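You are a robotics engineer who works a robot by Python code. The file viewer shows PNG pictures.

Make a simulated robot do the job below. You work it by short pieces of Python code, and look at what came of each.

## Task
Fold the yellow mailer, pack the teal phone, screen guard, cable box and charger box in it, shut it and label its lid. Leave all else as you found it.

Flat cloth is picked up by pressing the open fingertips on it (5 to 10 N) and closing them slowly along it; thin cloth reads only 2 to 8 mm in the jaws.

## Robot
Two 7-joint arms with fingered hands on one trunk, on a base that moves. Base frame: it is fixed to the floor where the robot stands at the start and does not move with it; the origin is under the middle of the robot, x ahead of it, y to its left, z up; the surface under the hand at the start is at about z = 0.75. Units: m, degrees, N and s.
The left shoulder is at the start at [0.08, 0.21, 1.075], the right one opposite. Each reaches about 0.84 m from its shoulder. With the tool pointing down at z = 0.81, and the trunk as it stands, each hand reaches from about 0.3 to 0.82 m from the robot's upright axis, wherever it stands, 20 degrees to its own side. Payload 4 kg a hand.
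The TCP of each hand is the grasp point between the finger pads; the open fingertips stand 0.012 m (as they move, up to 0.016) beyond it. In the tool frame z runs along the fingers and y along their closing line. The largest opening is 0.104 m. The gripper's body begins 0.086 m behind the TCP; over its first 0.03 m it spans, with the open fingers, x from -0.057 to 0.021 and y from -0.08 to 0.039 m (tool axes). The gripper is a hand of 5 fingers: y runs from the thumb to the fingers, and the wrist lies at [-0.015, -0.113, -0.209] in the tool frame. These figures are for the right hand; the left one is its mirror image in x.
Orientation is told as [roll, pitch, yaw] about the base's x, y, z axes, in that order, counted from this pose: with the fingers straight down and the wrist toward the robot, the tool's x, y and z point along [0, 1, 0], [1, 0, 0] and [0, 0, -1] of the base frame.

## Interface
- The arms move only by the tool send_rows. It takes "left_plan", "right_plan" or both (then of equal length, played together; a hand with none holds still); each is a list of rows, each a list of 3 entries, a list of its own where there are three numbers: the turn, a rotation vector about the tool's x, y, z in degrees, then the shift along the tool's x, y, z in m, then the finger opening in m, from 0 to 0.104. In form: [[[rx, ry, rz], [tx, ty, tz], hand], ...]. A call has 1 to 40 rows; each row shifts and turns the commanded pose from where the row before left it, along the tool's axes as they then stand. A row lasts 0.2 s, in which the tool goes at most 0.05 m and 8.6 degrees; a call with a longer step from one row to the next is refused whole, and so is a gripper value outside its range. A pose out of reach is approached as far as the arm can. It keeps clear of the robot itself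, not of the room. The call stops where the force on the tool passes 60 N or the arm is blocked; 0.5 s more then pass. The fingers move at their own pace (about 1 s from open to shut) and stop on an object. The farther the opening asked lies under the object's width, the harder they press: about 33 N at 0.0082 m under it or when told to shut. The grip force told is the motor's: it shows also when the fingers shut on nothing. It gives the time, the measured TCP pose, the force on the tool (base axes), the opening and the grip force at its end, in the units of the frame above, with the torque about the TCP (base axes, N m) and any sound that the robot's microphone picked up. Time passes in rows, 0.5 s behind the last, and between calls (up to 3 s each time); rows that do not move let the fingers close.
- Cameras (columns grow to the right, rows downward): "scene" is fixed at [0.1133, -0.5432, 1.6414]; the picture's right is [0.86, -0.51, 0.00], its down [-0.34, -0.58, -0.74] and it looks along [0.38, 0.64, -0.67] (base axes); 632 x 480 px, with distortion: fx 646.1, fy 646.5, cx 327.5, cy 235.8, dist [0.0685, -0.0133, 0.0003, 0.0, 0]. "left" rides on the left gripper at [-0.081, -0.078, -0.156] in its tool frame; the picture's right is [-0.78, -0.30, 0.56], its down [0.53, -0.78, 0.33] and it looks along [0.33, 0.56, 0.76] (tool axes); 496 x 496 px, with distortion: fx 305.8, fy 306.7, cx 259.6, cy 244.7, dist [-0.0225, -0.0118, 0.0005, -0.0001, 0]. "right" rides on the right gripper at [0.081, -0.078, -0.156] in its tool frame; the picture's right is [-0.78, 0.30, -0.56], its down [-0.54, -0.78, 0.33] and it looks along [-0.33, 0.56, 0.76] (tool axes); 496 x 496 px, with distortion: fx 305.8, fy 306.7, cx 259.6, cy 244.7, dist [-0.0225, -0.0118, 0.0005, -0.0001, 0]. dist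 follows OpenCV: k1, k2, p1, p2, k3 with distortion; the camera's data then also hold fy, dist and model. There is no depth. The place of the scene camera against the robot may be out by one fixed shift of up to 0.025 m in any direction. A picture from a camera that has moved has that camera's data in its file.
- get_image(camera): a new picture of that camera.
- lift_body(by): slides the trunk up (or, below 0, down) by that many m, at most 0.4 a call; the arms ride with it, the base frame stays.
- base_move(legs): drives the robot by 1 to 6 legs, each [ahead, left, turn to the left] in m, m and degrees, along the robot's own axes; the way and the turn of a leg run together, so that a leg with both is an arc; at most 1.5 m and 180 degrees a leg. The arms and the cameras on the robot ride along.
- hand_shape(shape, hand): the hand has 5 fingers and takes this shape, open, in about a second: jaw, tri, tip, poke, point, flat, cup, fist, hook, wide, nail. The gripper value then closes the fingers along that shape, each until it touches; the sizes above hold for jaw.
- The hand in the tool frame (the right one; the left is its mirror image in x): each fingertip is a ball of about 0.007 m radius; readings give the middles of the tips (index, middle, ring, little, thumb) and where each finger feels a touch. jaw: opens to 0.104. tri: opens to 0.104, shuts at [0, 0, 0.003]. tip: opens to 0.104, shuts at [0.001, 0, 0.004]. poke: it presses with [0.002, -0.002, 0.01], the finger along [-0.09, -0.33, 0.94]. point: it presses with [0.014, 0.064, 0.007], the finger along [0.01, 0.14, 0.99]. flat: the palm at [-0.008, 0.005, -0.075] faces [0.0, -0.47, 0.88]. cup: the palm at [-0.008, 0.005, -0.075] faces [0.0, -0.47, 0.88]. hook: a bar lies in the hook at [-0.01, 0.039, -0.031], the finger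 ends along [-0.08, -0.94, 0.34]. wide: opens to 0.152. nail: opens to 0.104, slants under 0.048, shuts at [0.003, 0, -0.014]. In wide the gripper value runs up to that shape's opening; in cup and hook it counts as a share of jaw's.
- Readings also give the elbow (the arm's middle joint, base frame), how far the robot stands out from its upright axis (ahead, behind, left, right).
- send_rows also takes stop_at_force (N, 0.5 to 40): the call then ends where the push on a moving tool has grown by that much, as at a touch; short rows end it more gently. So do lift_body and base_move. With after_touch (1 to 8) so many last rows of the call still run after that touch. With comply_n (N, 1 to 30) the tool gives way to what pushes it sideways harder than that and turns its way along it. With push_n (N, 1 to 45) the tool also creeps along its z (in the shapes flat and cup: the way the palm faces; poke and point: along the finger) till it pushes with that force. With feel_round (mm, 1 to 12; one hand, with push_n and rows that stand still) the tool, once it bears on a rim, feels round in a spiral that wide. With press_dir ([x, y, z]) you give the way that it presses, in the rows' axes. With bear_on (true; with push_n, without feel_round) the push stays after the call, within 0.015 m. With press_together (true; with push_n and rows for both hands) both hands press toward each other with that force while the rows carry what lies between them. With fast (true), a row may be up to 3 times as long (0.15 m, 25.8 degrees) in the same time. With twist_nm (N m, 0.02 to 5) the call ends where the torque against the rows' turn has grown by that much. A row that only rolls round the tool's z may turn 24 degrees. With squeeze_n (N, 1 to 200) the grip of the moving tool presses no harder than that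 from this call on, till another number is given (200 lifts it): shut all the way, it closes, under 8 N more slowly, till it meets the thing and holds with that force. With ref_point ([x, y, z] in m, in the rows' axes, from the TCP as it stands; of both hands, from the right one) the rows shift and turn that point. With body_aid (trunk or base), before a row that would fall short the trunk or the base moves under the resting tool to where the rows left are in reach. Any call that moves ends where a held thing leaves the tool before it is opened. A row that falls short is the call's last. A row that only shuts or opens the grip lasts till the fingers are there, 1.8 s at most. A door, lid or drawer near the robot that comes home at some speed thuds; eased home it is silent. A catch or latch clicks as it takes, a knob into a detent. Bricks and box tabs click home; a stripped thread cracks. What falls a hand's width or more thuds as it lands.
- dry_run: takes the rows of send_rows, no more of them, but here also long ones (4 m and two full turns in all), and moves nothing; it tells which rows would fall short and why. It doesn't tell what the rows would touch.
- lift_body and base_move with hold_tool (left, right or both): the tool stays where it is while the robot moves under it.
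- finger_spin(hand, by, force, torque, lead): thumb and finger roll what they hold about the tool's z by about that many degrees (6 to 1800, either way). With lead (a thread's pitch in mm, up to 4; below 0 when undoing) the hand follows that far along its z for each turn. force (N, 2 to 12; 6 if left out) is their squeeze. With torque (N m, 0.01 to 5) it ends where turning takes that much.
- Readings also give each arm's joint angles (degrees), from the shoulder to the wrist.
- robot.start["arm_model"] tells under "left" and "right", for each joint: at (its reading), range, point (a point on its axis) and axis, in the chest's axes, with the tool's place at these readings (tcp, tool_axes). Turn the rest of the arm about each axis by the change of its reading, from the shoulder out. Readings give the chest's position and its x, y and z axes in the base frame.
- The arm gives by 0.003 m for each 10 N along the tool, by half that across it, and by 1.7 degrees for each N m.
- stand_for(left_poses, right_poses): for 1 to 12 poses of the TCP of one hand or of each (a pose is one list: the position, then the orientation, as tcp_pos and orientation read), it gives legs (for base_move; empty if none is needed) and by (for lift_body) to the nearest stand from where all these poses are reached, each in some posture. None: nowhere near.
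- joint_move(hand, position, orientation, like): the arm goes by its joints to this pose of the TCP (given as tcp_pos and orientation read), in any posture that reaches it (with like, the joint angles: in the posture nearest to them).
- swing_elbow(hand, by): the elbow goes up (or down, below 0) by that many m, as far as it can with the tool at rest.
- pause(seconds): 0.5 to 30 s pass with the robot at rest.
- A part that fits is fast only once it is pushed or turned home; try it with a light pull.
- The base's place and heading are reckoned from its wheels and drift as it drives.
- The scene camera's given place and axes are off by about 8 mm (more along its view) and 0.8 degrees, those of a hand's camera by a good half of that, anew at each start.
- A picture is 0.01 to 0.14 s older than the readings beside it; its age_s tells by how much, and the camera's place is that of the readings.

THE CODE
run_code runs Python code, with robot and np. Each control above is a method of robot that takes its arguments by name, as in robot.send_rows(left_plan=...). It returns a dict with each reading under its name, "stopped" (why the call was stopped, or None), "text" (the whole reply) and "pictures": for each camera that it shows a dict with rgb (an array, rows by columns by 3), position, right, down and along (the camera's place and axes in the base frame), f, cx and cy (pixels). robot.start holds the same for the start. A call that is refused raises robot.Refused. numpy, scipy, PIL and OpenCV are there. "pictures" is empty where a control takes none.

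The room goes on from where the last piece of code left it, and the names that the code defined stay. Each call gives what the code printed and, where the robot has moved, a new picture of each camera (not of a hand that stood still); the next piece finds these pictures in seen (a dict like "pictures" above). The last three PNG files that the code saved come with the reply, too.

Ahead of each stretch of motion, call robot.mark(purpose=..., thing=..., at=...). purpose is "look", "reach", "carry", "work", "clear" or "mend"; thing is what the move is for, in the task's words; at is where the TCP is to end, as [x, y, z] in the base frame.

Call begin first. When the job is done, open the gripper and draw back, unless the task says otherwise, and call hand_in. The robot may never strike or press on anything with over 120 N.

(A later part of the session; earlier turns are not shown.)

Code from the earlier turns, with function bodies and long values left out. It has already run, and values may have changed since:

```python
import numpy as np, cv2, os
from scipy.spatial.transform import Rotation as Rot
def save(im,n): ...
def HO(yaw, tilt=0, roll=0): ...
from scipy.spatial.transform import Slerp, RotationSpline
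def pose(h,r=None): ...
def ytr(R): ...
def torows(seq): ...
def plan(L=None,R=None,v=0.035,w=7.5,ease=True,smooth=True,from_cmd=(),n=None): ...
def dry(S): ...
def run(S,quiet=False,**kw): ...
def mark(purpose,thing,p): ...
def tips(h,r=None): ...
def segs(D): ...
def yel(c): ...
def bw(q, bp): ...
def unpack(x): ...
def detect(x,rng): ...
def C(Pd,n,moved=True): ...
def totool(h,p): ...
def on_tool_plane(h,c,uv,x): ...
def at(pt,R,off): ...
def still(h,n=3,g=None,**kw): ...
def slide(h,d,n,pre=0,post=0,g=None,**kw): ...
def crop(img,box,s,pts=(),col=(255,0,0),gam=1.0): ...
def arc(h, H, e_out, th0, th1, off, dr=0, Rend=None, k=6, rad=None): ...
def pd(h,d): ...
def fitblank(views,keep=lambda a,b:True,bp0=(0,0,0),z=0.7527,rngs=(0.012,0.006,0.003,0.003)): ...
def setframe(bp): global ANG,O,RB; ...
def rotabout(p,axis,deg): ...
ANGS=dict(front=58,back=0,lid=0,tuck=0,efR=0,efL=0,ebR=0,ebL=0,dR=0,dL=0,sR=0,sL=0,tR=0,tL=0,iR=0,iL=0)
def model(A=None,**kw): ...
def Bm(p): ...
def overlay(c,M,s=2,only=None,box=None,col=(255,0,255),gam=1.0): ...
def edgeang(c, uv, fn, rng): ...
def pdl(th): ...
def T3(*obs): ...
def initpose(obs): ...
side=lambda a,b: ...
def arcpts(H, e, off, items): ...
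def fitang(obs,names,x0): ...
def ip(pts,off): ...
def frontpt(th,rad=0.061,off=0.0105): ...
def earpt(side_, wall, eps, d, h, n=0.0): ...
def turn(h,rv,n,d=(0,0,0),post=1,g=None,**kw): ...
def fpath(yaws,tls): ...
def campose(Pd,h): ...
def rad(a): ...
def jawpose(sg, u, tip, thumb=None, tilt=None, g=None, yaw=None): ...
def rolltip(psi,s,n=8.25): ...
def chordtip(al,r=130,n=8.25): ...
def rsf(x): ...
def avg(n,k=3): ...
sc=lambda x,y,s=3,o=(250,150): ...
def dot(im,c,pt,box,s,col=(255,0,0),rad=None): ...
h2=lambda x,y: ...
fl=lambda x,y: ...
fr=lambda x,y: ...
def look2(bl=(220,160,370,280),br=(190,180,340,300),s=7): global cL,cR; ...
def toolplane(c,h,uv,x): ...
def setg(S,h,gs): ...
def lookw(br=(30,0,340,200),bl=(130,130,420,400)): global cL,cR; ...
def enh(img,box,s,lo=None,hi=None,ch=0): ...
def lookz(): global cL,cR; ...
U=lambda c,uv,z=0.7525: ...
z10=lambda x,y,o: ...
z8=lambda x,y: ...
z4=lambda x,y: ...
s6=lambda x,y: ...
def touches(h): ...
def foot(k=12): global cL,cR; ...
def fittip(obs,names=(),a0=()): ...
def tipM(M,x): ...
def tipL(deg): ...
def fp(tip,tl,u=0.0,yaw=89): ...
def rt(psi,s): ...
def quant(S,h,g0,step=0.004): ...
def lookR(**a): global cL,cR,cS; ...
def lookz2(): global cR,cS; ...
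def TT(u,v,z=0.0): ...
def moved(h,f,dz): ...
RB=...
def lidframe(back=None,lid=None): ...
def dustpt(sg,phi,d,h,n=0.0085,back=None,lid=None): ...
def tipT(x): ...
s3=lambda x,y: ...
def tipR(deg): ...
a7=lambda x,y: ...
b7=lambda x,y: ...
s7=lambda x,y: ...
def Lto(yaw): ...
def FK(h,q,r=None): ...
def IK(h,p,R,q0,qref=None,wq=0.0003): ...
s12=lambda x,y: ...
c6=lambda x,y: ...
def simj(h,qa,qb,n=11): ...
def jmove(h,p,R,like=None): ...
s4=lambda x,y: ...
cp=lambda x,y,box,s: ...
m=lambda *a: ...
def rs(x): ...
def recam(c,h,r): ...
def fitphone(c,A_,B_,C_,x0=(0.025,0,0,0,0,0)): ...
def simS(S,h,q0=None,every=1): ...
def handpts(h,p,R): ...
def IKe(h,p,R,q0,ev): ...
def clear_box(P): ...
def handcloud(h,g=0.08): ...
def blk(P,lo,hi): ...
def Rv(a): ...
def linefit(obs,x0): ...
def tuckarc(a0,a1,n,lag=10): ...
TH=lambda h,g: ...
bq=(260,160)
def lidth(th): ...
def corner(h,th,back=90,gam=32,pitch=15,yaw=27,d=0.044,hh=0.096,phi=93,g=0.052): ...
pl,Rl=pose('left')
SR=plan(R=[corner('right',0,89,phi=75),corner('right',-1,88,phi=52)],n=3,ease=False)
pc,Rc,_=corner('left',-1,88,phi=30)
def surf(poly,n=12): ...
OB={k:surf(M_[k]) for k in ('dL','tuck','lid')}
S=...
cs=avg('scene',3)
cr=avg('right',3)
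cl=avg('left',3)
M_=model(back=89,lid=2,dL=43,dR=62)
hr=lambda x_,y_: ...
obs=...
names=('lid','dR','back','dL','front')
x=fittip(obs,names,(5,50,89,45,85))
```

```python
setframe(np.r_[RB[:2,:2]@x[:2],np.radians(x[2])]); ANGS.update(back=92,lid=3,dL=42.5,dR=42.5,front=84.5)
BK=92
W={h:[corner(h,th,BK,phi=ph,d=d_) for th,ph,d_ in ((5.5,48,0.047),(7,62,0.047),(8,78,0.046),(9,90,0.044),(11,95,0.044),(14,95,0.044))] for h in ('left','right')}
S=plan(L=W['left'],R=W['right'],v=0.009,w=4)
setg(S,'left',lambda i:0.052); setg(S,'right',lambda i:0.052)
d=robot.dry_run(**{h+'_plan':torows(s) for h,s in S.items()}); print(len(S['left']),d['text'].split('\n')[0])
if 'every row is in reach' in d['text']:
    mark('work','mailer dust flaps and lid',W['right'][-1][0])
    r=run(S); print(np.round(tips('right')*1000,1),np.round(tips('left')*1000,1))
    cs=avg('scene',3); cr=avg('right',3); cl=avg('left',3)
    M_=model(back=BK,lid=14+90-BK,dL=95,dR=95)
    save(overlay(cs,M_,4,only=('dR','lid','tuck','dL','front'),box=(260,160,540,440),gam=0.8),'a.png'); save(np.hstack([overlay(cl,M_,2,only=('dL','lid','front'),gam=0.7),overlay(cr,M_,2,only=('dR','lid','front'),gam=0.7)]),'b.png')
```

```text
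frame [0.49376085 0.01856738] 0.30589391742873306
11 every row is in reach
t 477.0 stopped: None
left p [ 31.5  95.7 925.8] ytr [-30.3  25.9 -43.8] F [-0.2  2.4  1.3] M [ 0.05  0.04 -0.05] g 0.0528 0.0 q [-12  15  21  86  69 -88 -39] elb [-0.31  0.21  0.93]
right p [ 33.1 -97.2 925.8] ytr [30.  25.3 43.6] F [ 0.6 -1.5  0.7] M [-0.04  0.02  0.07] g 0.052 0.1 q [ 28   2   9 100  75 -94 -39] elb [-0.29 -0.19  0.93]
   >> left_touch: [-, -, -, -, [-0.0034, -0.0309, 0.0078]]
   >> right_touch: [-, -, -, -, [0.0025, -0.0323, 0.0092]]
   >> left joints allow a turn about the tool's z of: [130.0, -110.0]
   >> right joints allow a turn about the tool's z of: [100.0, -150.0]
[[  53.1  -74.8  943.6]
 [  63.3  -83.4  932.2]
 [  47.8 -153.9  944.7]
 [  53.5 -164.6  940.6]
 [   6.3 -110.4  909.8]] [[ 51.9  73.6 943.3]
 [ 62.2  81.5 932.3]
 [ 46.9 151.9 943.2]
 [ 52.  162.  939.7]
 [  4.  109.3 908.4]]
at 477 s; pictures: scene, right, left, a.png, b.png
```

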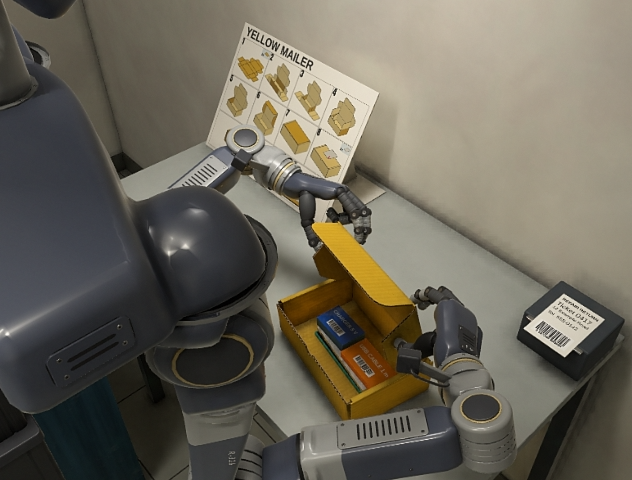

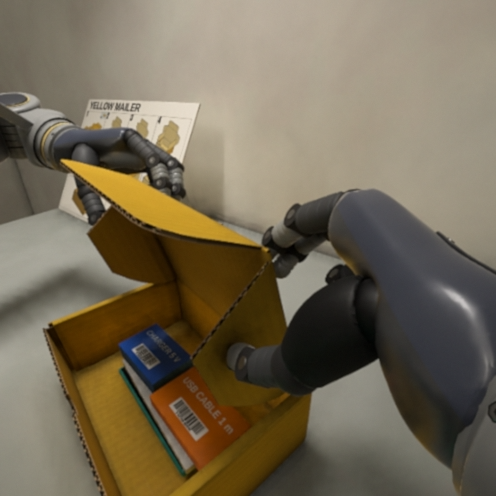

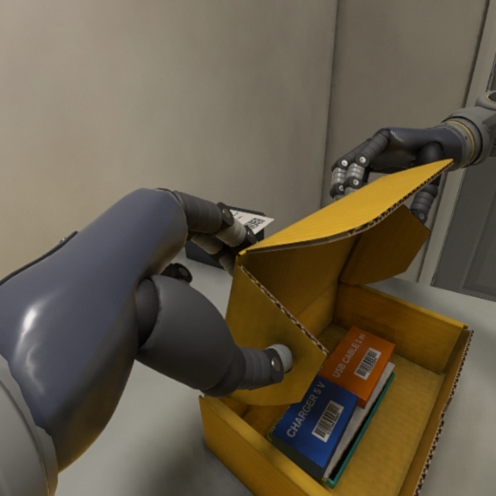

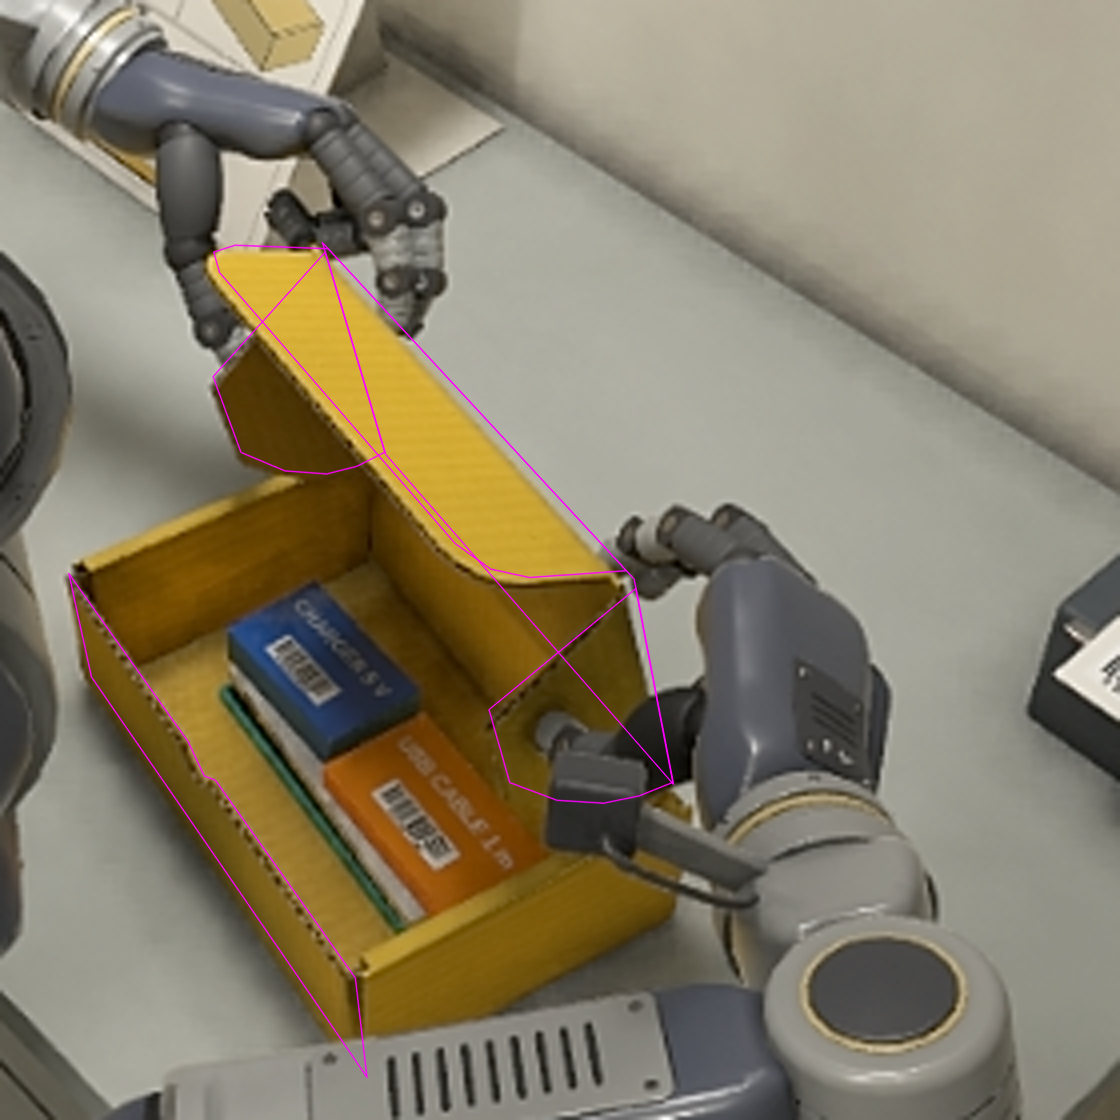

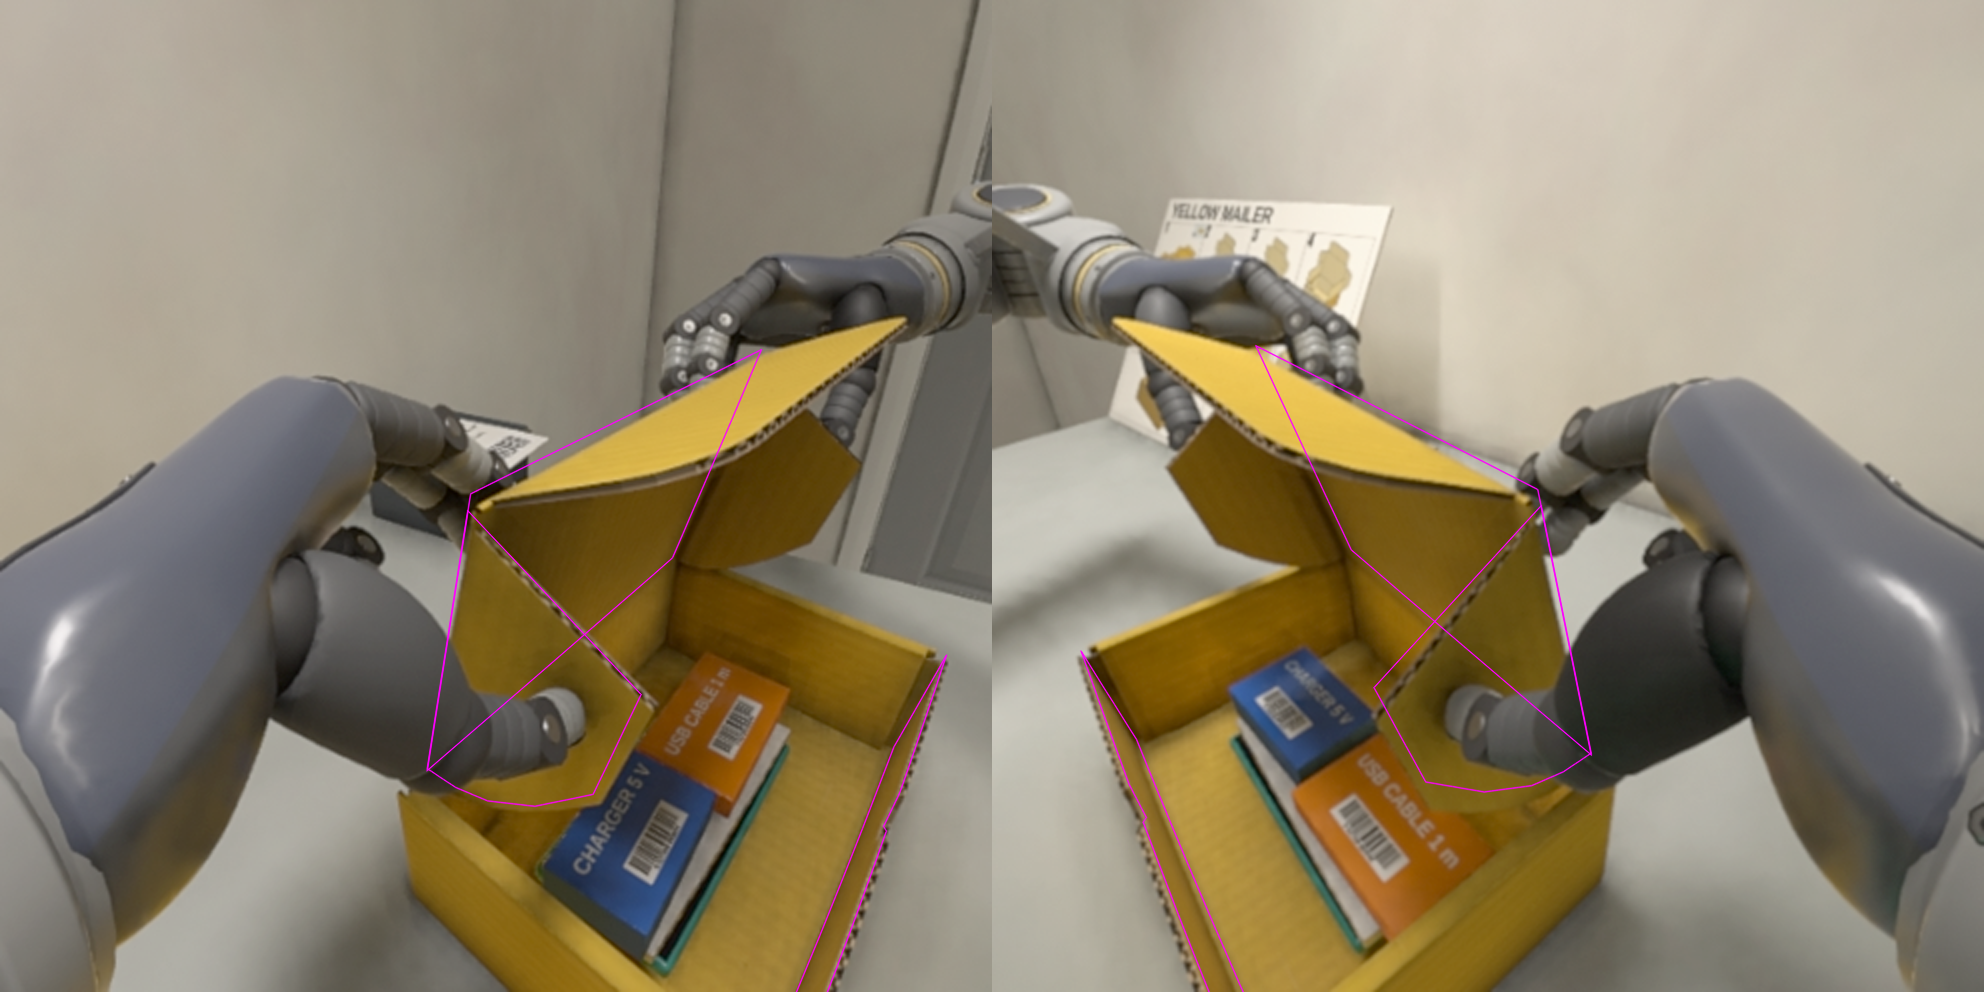

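```python
ths=np.linspace(14,50,10)
S={h:[pose(h)+(0.052,)]+[corner(h,th,BK,phi=95,d=0.044,hh=0.096-0.006*min((th-14)/20,1),pitch=15-6*(th-14)/36) for th in ths[1:]] for h in ('left','right')}
d=robot.dry_run(**{h+'_plan':torows(s) for h,s in S.items()}); print(len(S['left']),d['text'].split('\n')[0])
if 'every row is in reach' in d['text']:
    mark('work','mailer lid',S['right'][-1][0])
    r=run(S,stop_at_force=7.0); print(np.round(tips('right')*1000,1),np.round(tips('left')*1000,1))
    cs=avg('scene',3); cr=avg('right',3); cl=avg('left',3)
    M_=model(back=BK,lid=50+90-BK,dL=92,dR=92)
    save(overlay(cs,M_,4,only=('lid','tuck','front'),box=(240,200,520,460),gam=0.8),'a.png'); save(np.hstack([overlay(cl,M_,2,only=('lid','front'),gam=0.7),overlay(cr,M_,2,only=('lid','front'),gam=0.7)]),'b.png')
```

```text
10 every row is in reach
t 480.2 stopped: None
left p [-11.6  94.3 878.8] ytr [-44.1  49.6 -21.5] F [-0.6  1.6  2.2] M [0.01 0.05 0.02] g 0.0518 0.0 q [-14  -1  22  85  90 -80 -82] elb [-0.39  0.21  0.92]
right p [-10.4 -96.6 878.5] ytr [44.6 49.8 21.1] F [ 0.9 -0.5  0.1] M [-0.03  0.02  0.02] g 0.052 0.0 q [ 31 -13  11  94  91 -92 -85] elb [-0.36 -0.16  0.94]
   >> left_touch: [[-0.0106, 0.0279, 0.0059], -, -, -, [-0.0029, -0.0302, 0.0087]]
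   >> right_touch: [[0.0113, 0.028, 0.0048], -, -, -, [0.0032, -0.0321, 0.0081]]
   >> left joints allow a turn about the tool's z of: [120.0, -170.0]
   >> right joints allow a turn about the tool's z of: [30.0, -40.0]
[[-1.500e+00 -7.540e+01  9.034e+02]
 [ 1.240e+01 -8.270e+01  8.992e+02]
 [-6.600e+00 -1.533e+02  9.020e+02]
 [ 5.000e-01 -1.640e+02  9.012e+02]
 [-2.550e+01 -1.098e+02  8.512e+02]] [[-2.200e+00  7.230e+01  9.040e+02]
 [ 1.210e+01  8.020e+01  8.996e+02]
 [-6.800e+00  1.506e+02  9.015e+02]
 [-7.000e-01  1.607e+02  9.009e+02]
 [-2.570e+01  1.075e+02  8.509e+02]]
at 480 s; pictures: scene, right, left, a.png, b.png
```

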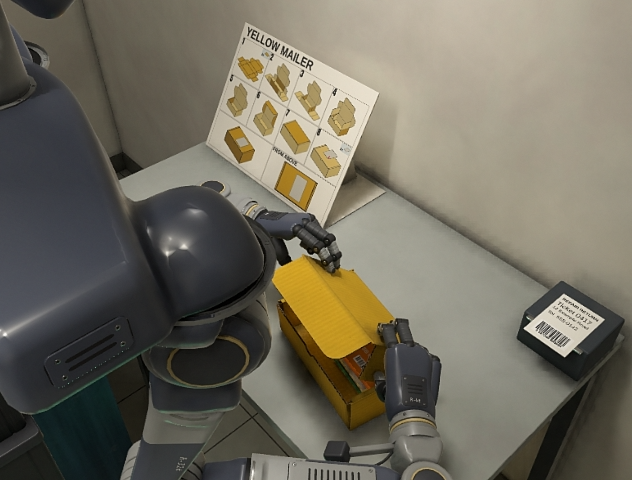

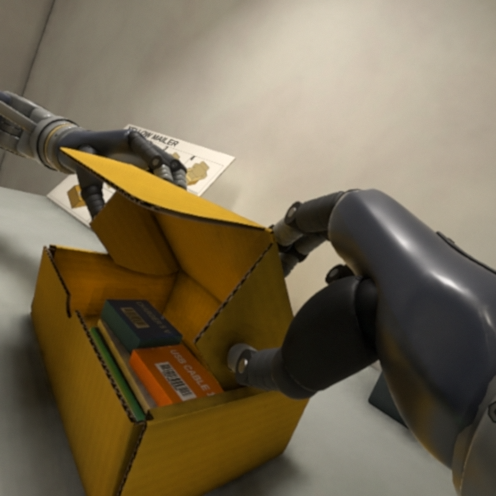

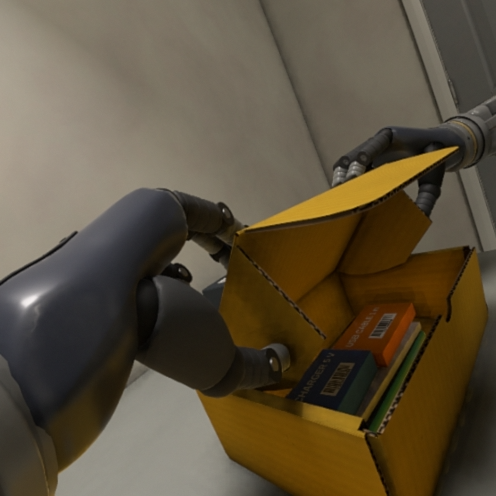

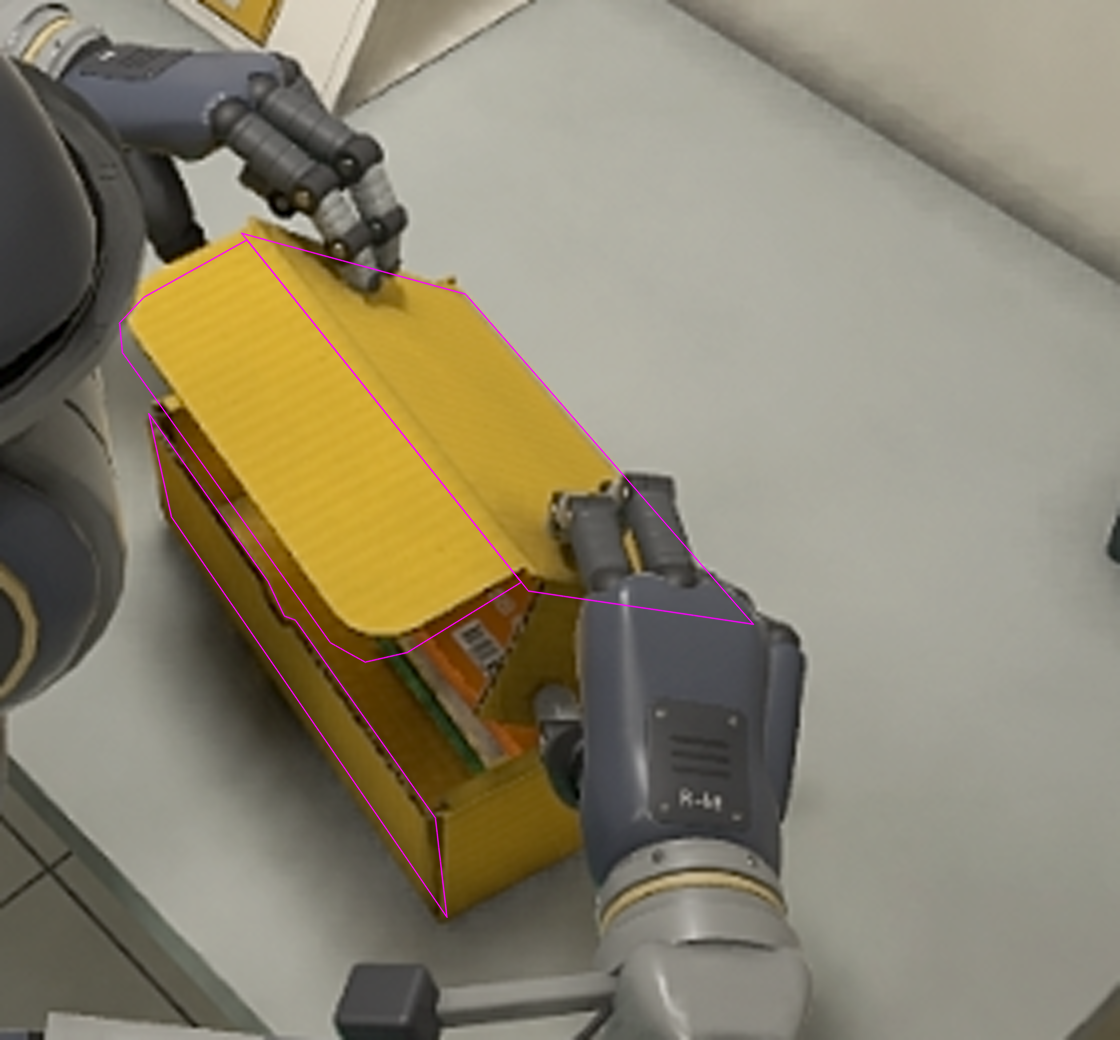

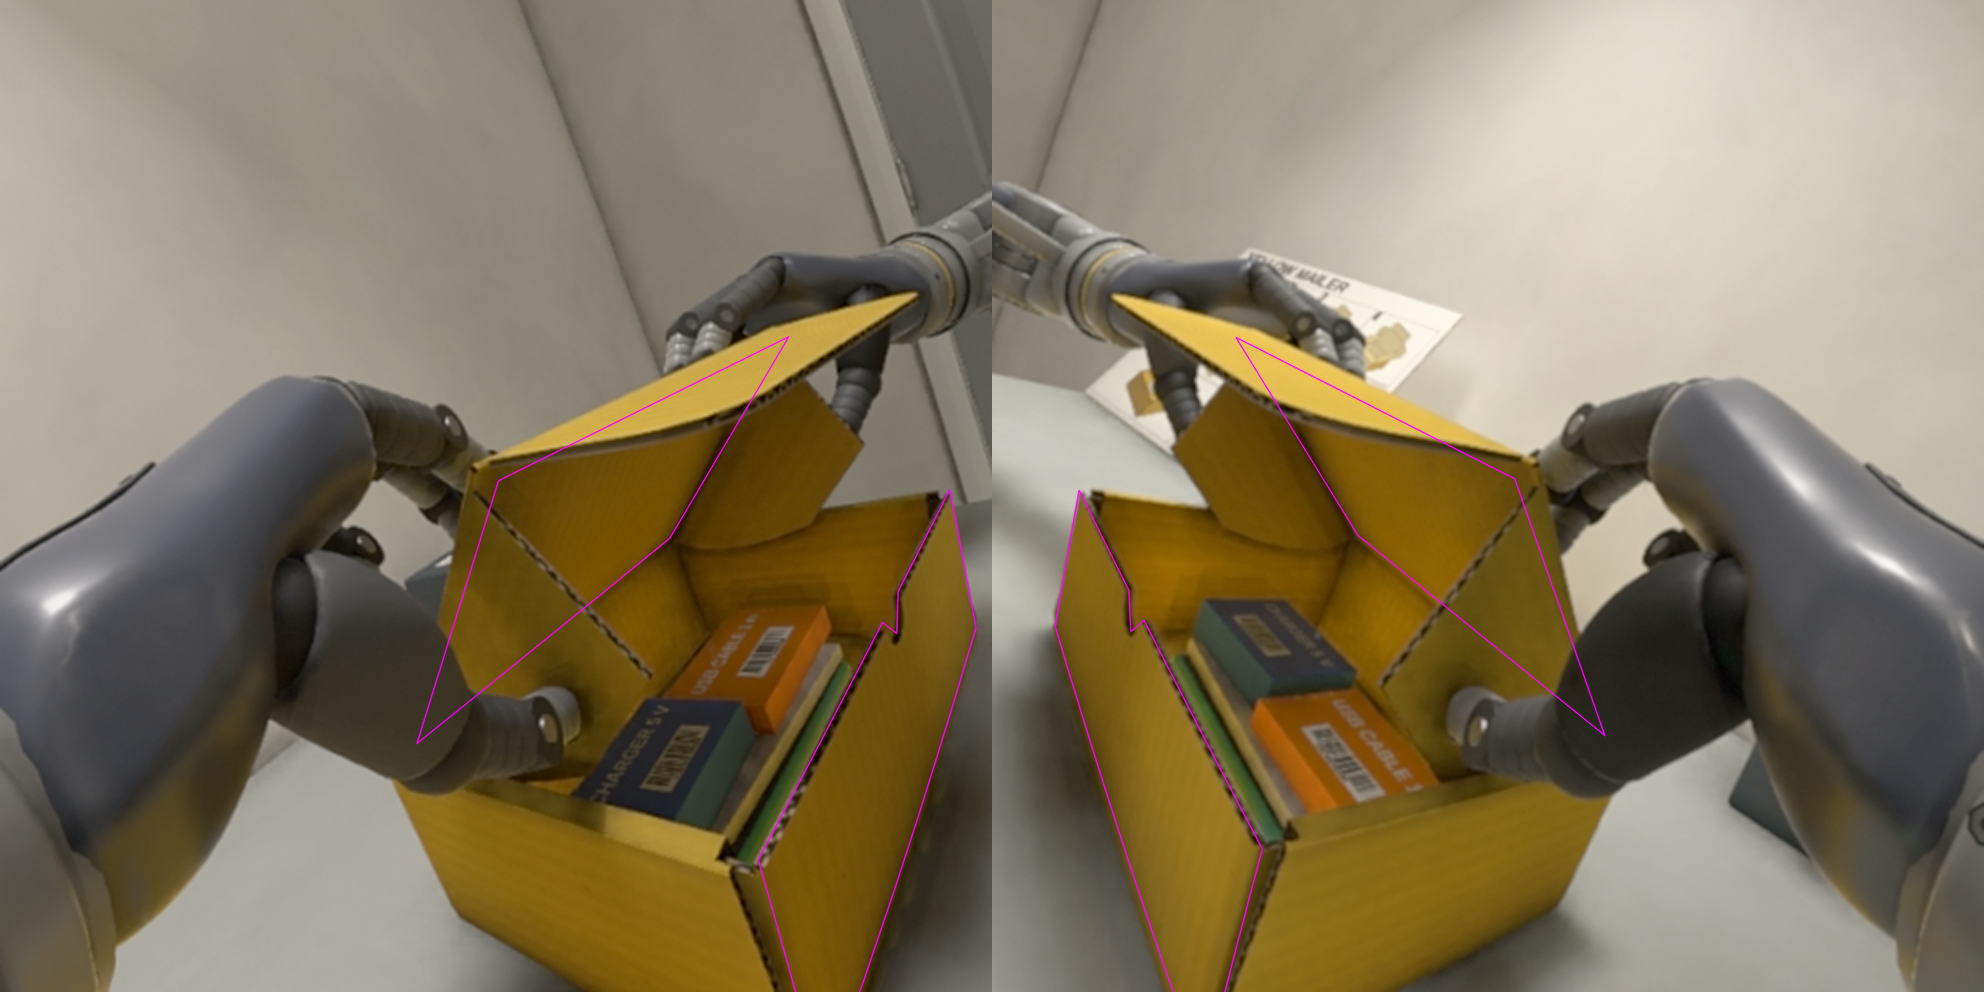

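```python
bw=(240,200)
obs=[(cl,'lid',2,h2(474,464)),(cl,'dL',5,h2(652,678)),(cl,'front',2,h2(760,866)),(cl,'front',6,h2(947,492)),(cl,'dR',5,h2(863,441)),(cl,'base',2,h2(461,917)),
     (cr,'lid',3,hr(1537,460)),(cr,'dR',5,hr(1381,683)),(cr,'front',6,hr(1264,848)),(cr,'front',2,hr(1080,492)),(cr,'dL',5,hr(1174,440)),(cr,'base',1,hr(1557,910)),
     (cs,'lid',2,cp(251,218,bw,4)),(cs,'lid',3,cp(541,573,bw,4)),(cs,'base',0,cp(446,918,bw,4))]
names=('lid','dR','back','dL','front')
x=fittip(obs,names,(45,92,92,92,85))
a=linefit([(cs,cp(150,355,bw,4)),(cs,cp(320,600,bw,4)),(cr,hr(1140,318)),(cr,hr(1260,398)),(cl,h2(890,317)),(cl,h2(770,398))],[-0.1,0.92])
c_=T3((cl,h2(474,464)),(cs,cp(251,218,bw,4)));c2=T3((cr,hr(1537,460)),(cs,cp(541,573,bw,4)))
cc=(c_+c2)/2; print('tuck elev',np.degrees(np.arctan2(a[1]-cc[2],cc[0]-a[0])),np.hypot(a[1]-cc[2],cc[0]-a[0]))
```

```text
shift [-1.6  0.5] yaw,tip [0.11 0.  ] {'lid': np.float64(46.1), 'dR': np.float64(90.3), 'back': np.float64(90.7), 'dL': np.float64(96.6), 'front': np.float64(85.7)} [ 0.5 -0.5 -2.5 -2.5 -1.1 -3.3  0.5 -1.6 -0.1  0.4  0.4  0.5 -1.   0.3
  0.4 -0.4 -1.2 -0.8 -1.3 -1.6 -4.2  2.8  0.9 -2.9  0.2 -0.3  0.2 -0.2
  0.3  1.4]
[-101.9  917.1] [-1.1  1.2 -1.5 -1.   0.9  1.6]
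[-33.6 105.7 925. ] [[0.6, 0.3], [0.0, -0.2]]
[ -33.5 -105.3  925.9] [[-0.4, -0.2], [0.2, 0.1]]
tuck elev -6.94141136492265 0.06886860914308403
at 480 s; pictures: none, as the robot has not moved
```

```python
setframe(np.r_[RB[:2,:2]@x[:2],np.radians(x[2])]); BK=90.7
def lf(th): return lidframe(BK,90+th-BK)
def tuckpts(th,psi,s=0.043,nT=0.0085):
    Hh,al,nin=lf(th); f=np.radians(psi); dr=np.cos(f)*al+np.sin(f)*nin; out=np.sin(f)*al-np.cos(f)*nin
    return Hh+al*0.1447+dr*s+out*nT
def tuckpose(th,psi,s=0.043,hf=0.115,rho=40,v0=-0.072,nT=0.0085,nF=0.0085):
    Hh,al,nin=lf(th); T=tuckpts(th,psi,s,nT); F=Hh+al*hf-nin*nF
    for _ in range(4):
        y=F-T; D=np.linalg.norm(y); t=np.degrees(np.arctan2(y[2],y[0])); R=Rv(t)@HO(0,0,rho)
        F=Hh+al*hf-nin*(nF+0.0084*abs(R[:,0]@nin))
    g=D-0.0145
    return (T+F)/2+np.array([0,v0,0])-R[:,2]*0.0035,R,float(g)
st=[(47,50,0.020,0.014),(47,52,0.0085,0.0085),(48,70,0.0085,0.0085),(50,88,0.0085,0.0085),(54,101,0.0085,0.0085),(61,102,0.0085,0.0085),(68,102,0.0085,0.0085)]
W=[tuckpose(a,b,nT=c,nF=d_) for a,b,c,d_ in st]
for (p_,R_,g_),s_ in zip(W,st):
    Hh,al,nin=lf(s_[0]); o=[]
    for q_ in ((-25,-5,-36),(-25,22,-40),(-43,-5,-42),(-43,20,-45),(0,-(g_*500+20),-40)):
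        w=p_+R_@m(*q_)-Hh; o.append(np.round([w@al*1000,-w@nin*1000,w[1]*1000]).astype(int).tolist())
    print(np.round(p_*1000),ytr(R_),round(g_,4),'tip',np.round(tuckpts(s_[0],s_[1],0.068,0)*1000)[[0,2]],o)
simS({'right':W},'right',q0=[20,-10,10,110,50,-80,-20]);
```

```text
frame [0.49220801 0.01902562] 0.4206633973127394
[-37. -74. 932.] [  0.  -14.9  40. ] 0.0679 tip [-100.  917.] [[162, 9, -117], [140, 25, -119], [159, 3, -134], [138, 17, -136], [215, 3, -100]]
[-38. -74. 923.] [ 0.  -9.5 40. ] 0.0609 tip [-99. 915.] [[158, 1, -117], [138, 19, -119], [155, -5, -134], [135, 11, -136], [207, -8, -100]]
[-40. -74. 914.] [ 0.   1.6 40. ] 0.0579 tip [-94. 891.] [[155, -6, -117], [137, 15, -119], [150, -11, -134], [133, 8, -136], [200, -22, -100]]
[-40. -74. 904.] [-0.  13.9 40. ] 0.0528 tip [-83. 869.] [[149, -11, -117], [136, 12, -119], [144, -15, -134], [131, 6, -136], [189, -33, -100]]
[-42. -74. 892.] [ 0.  25.5 40. ] 0.048 tip [-72. 850.] [[145, -14, -117], [135, 11, -119], [139, -17, -134], [129, 6, -136], [180, -39, -100]]
[-49. -74. 877.] [ 0.  33.1 40. ] 0.0476 tip [-73. 832.] [[144, -14, -117], [134, 11, -119], [138, -17, -134], [129, 6, -136], [179, -39, -100]]
[-54. -74. 862.] [ 0.  40.1 40. ] 0.0476 tip [-72. 814.] [[144, -14, -117], [134, 11, -119], [138, -17, -134], [129, 6, -136], [179, -39, -100]]
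0 [-37. -74. 932.] [  0.  -14.9  40. ] [ 17 -10   3 131  35 -95  22] 0.0 step 42
1 [-38. -74. 923.] [ 0.  -9.5 40. ] [ 17 -16   3 132  37 -86  15] 0.0 step 9
2 [-40. -74. 914.] [ 0.   1.6 40. ] [ 18 -28   4 132  43 -68   1] 0.0 step 18
3 [-40. -74. 904.] [-0.  13.9 40. ] [ 19 -38   4 128  57 -51 -22] 0.0 step 23
4 [-42. -74. 892.] [ 0.  25.5 40. ] [ 23 -43   3 121  80 -46 -53] 0.0 step 31
5 [-49. -74. 877.] [ 0.  33.1 40. ] [ 29 -45   2 114  95 -50 -75] 0.0 step 22
6 [-54. -74. 862.] [ 0.  40.1 40. ] [ 34 -44   2 107 105 -57 -90] 0.0 step 16
at 480 s; pictures: none, as the robot has not moved
```

```python
TP=lambda th,psi,**k: tuckpose(th,psi,rho=42,v0=-0.077,**k)
pe,Re,ge=TP(47,50,nT=0.016,nF=0.012)
pr,Rr=pose('right'); sl=Slerp([0,1],Rot.from_matrix([Rr,Re]))
SR=plan(R=[(pr+m(1,-16,10),sl(0.08).as_matrix()),(m(-22,-122,915),sl(0.5).as_matrix()),(m(-34,-112,940),sl(0.88).as_matrix()),(pe+m(0,-8,4),Re),(pe,Re)],v=0.022,w=8)
setg(SR,'right',lambda i:ge)
n=len(SR['right'])-1
pl,Rl=pose('left'); Ix=tips('left')[0]; Hh,al,nin=lf(47)
def lrot(a): Q=Rot.from_rotvec(-al*np.radians(a)).as_matrix(); return (Ix+Q@(pl-Ix),Q@Rl,0.052)
S={'right':SR['right'],'left':[lrot(8*min(i/2,1)) for i in range(n+1)]}
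M_=model(back=BK,lid=47+90-BK,dL=90,dR=90,tuck=50); OB={k:surf(M_[k],24) for k in ('dR','tuck','lid')}
for p_,R_,g_ in S['right']:
    o=ge*500+7; Q={'th':[(0,-o,3),(0,-o-6,-25),(0,-o-18,-55)],'fi':[(8.4,o,3.5),(-8.4,o,3.5)],'ring':[(-25,-5,-38),(-25,22,-40),(-43,-5,-42)]}
    print(np.round(p_*1000),ytr(R_),{k:round(min(np.linalg.norm((p_+np.array(q_)/1000@R_.T)[:,None]-ob[None],axis=2).min() for ob in OB.values())*1000) for k,q_ in Q.items()})
d=robot.dry_run(**{h+'_plan':torows(s) for h,s in S.items()}); print(d['text'].split('\n')[0])
```

```text
[ -9. -97. 878.] [44.5 49.8 21.1] {'th': 9, 'fi': 17, 'ring': 33}
[  -8. -106.  883.] [41.6 48.  23.4] {'th': 17, 'fi': 17, 'ring': 42}
[  -8. -115.  893.] [34.9 42.8 28.5] {'th': 25, 'fi': 26, 'ring': 54}
[ -11. -119.  900.] [29.1 37.  32.5] {'th': 27, 'fi': 31, 'ring': 58}
[ -15. -121.  905.] [24.2 30.9 35.6] {'th': 28, 'fi': 32, 'ring': 60}
[ -19. -122.  911.] [19.9 24.7 37.9] {'th': 29, 'fi': 32, 'ring': 62}
[ -23. -122.  917.] [16.  18.3 39.7] {'th': 33, 'fi': 32, 'ring': 62}
[ -26. -121.  925.] [12.5 11.8 40.9] {'th': 28, 'fi': 34, 'ring': 62}
[ -29. -119.  933.] [ 9.2  5.3 41.7] {'th': 23, 'fi': 34, 'ring': 61}
[ -32. -115.  939.] [ 5.9 -1.3 42.2] {'th': 24, 'fi': 32, 'ring': 60}
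[ -35. -107.  939.] [ 2.7 -7.9 42.2] {'th': 24, 'fi': 25, 'ring': 54}
[-37. -88. 933.] [  0.1 -13.1  42. ] {'th': 21, 'fi': 17, 'ring': 35}
[-37. -79. 929.] [ -0.  -13.4  42. ] {'th': 17, 'fi': 12, 'ring': 26}
every row is in reach
at 480 s; pictures: scene
```

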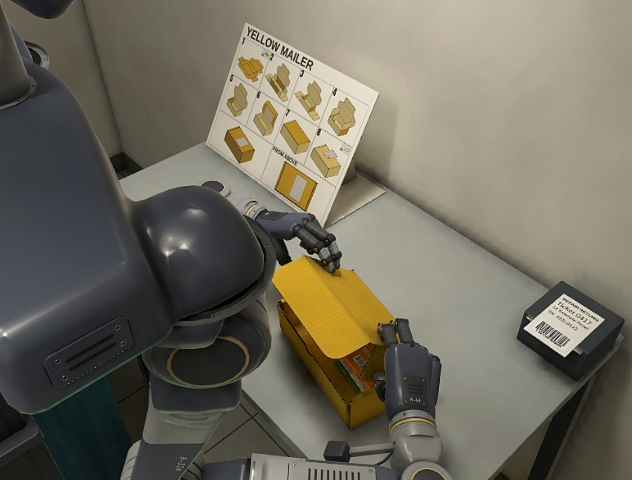

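```python
mark('reach','mailer tuck flap',pe)
r=run(S); print(np.round(tips('right')*1000,1),np.round(tips('left')*1000,1))
cs=avg('scene',3); cr=avg('right',3); cl=avg('left',3)
save(np.hstack([overlay(cl,M_,2,only=('lid','front','tuck'),gam=0.7),overlay(cr,M_,2,only=('lid','front','tuck'),gam=0.7)]),'b.png')
```

```text
t 483.2 stopped: None
right p [-35.2 -78.3 926.3] ytr [  0.2 -13.3  42.1] F [-0.2  0.2 -0.2] M [0.03 0.01 0.03] g 0.066 0.1 q [ 22 -12   2 130  39 -93  17] elb [-0.37 -0.18  0.94]
left p [ -8.5  97.2 880.9] ytr [-54.1  45.3 -15.6] F [0.7 0.2 1.9] M [-0.02  0.03  0.03] g 0.0523 0.1 q [-13   4  22  85  82 -87 -80] elb [-0.36  0.21  0.93]
   >> left_touch: [[-0.0113, 0.0292, 0.0065], -, -, -, [-0.0023, -0.0299, 0.008]]
   >> left joints allow a turn about the tool's z of: [130.0, -160.0]
   >> right joints allow a turn about the tool's z of: [40.0, -90.0]
[[   4.6  -69.   920. ]
 [   2.1  -81.   908.9]
 [ -35.1 -134.1  952.2]
 [ -37.9 -146.3  949.6]
 [ -75.5  -76.6  933. ]] [[-1.000e-01  7.200e+01  9.029e+02]
 [ 1.350e+01  7.890e+01  9.001e+02]
 [ 1.500e+00  1.502e+02  9.092e+02]
 [ 8.600e+00  1.597e+02  9.096e+02]
 [-2.250e+01  1.143e+02  8.550e+02]]
at 483 s; pictures: scene, right, left, b.png
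```

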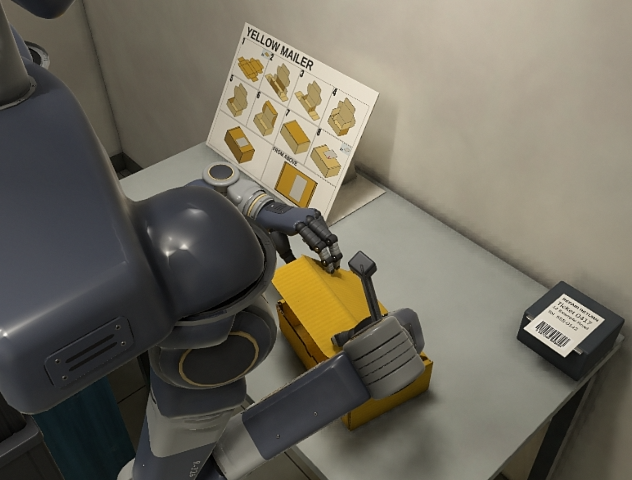

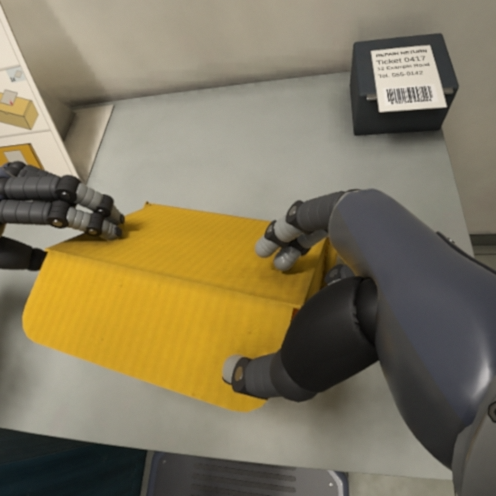

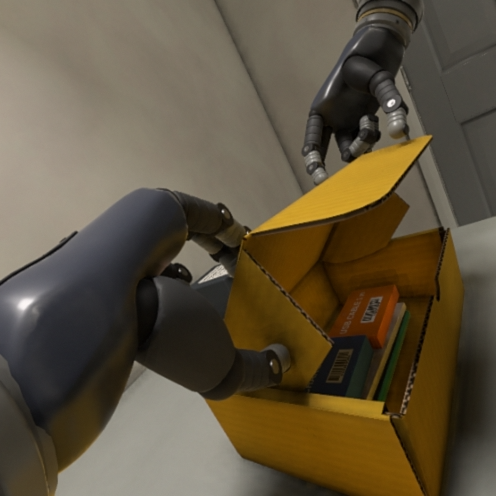

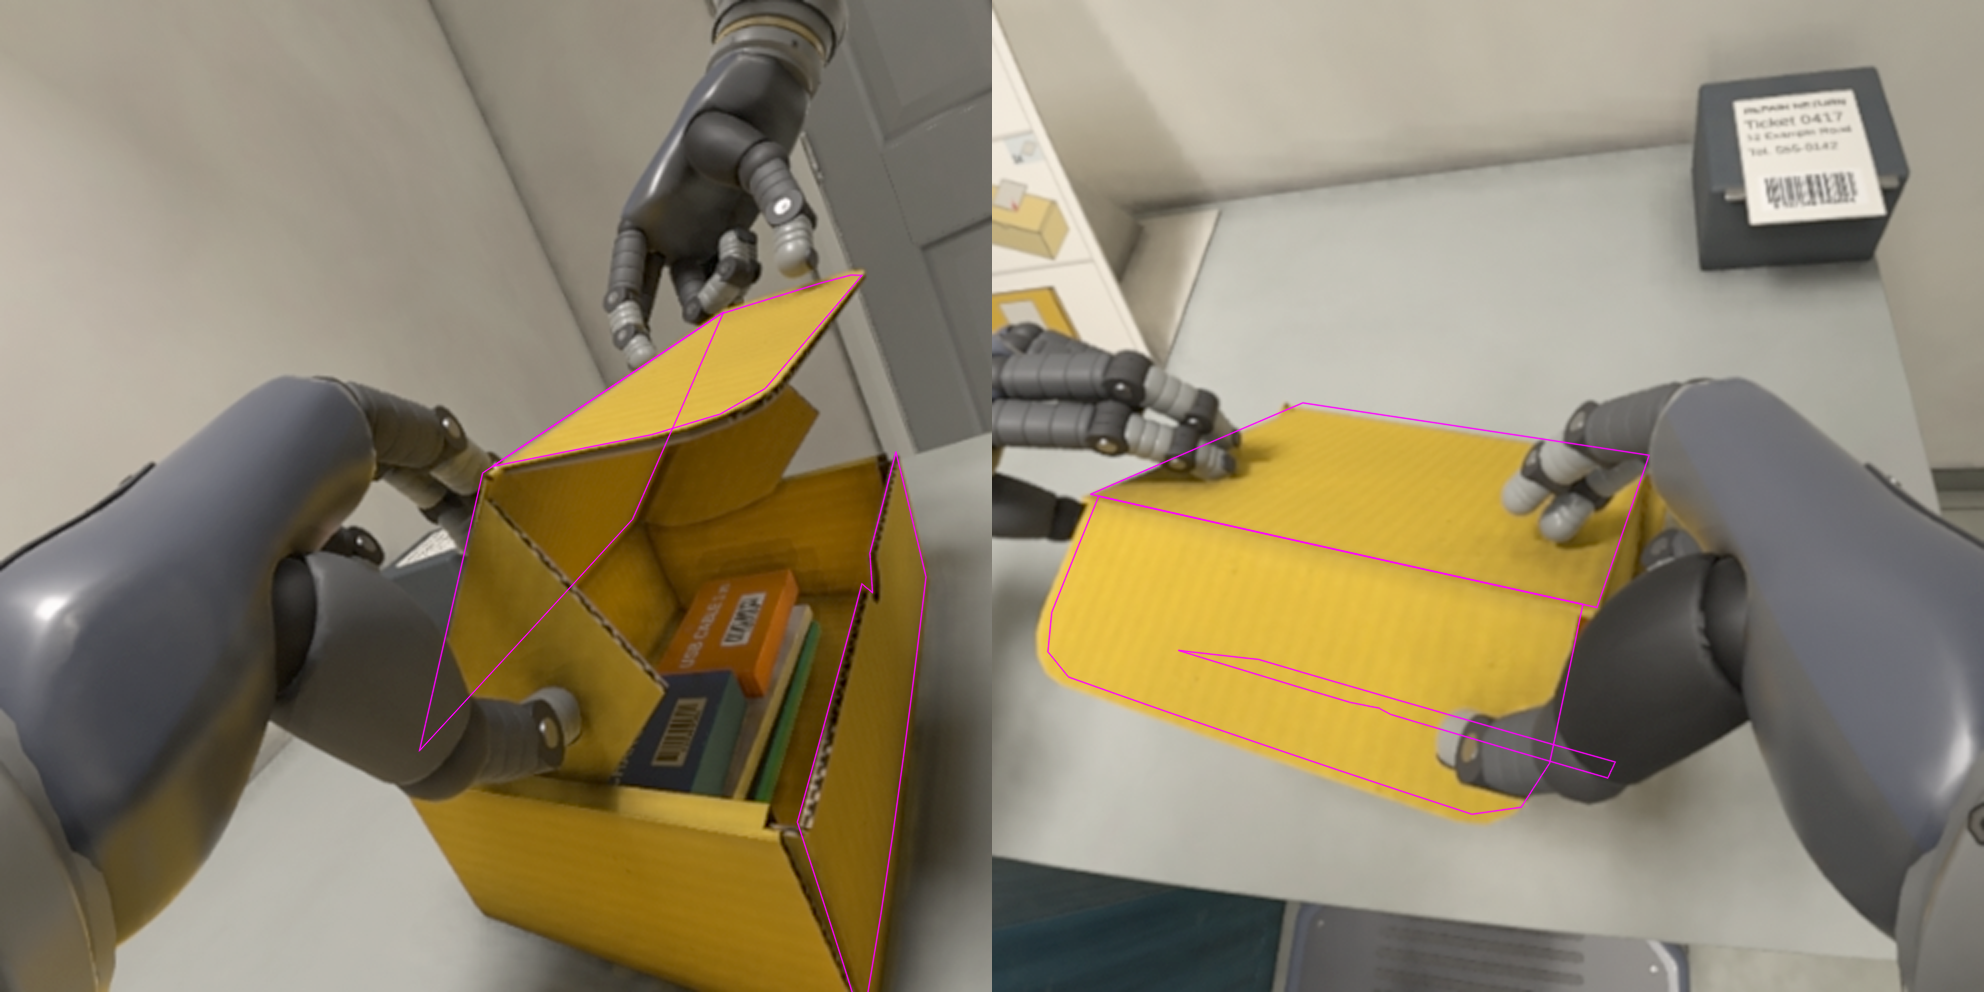

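```python
st=[(47,52),(47.3,60),(47.7,68),(48.3,76),(49,84),(50,91),(51.5,97),(53.5,101),(56,102),(58.5,102)]
W=[TP(a,b) for a,b in st]
pl,Rl=pose('left')
S={'right':[pose('right')+(ge,)]+W,'left':[(pl+m(0,14,6)*np.clip((i-6)/3,0,1),Rl,0.052) for i in range(len(W)+1)]}
quant(S,'right',ge,0.0035); print([round(g_,4) for _,_,g_ in S['right']])
d=robot.dry_run(**{h+'_plan':torows(s) for h,s in S.items()}); print(d['text'].split('\n')[0])
if 'every row is in reach' in d['text']:
    mark('work','mailer tuck flap',W[-1][0])
    r=run(S); print(np.round(tips('right')*1000,1))
    cs=avg('scene',3); cr=avg('right',3); cl=avg('left',3)
    M_=model(back=BK,lid=58.5+90-BK,dL=90,dR=90,tuck=102)
    save(np.hstack([overlay(cl,M_,2,only=('lid','front','tuck'),gam=0.7),overlay(cr,M_,2,only=('lid','front','tuck'),gam=0.7)]),'b.png')
```

```text
[0.0655, 0.061, 0.061, 0.061, 0.0565, 0.0565, 0.0519, 0.0519, 0.0481, 0.0481, 0.0481]
every row is in reach
t 486.3 stopped: stopped in row 10 (right hand): the held thing left the tool; the commanded pose is now the measured one
right p [-49.2 -81.1 887. ] ytr [ 0.3 30.7 42. ] F [-2.3  0.3  2.8] M [0.   0.09 0.03] g 0.0469 0.1 q [ 17 -45   8 117  97 -45 -68] elb [-0.51 -0.17  1.03]
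left p [ -8.9 111.3 888. ] ytr [-54.1  45.3 -15.5] F [ 0.1  0.6 -0.2] M [-0.   -0.01  0.01] g 0.052 0.1 q [-11   5  23  85  82 -90 -79] elb [-0.36  0.21  0.93]
   >> right_touch: [-, -, -, -, [-0.0044, -0.0335, 0.0115]]
   >> left joints allow a turn about the tool's z of: [130.0, -160.0]
   >> right joints allow a turn about the tool's z of: [0.0, -110.0]
   >> stopped in row 10 (right hand): the held thing left the tool; the commanded pose is now the measured one
[[ -24.6  -72.5  904.7]
 [ -18.5  -85.7  894.9]
 [ -69.1 -137.   905.3]
 [ -68.1 -150.1  901.9]
 [ -76.3  -77.9  868.2]]
at 486 s; pictures: scene, right, left, b.png
```

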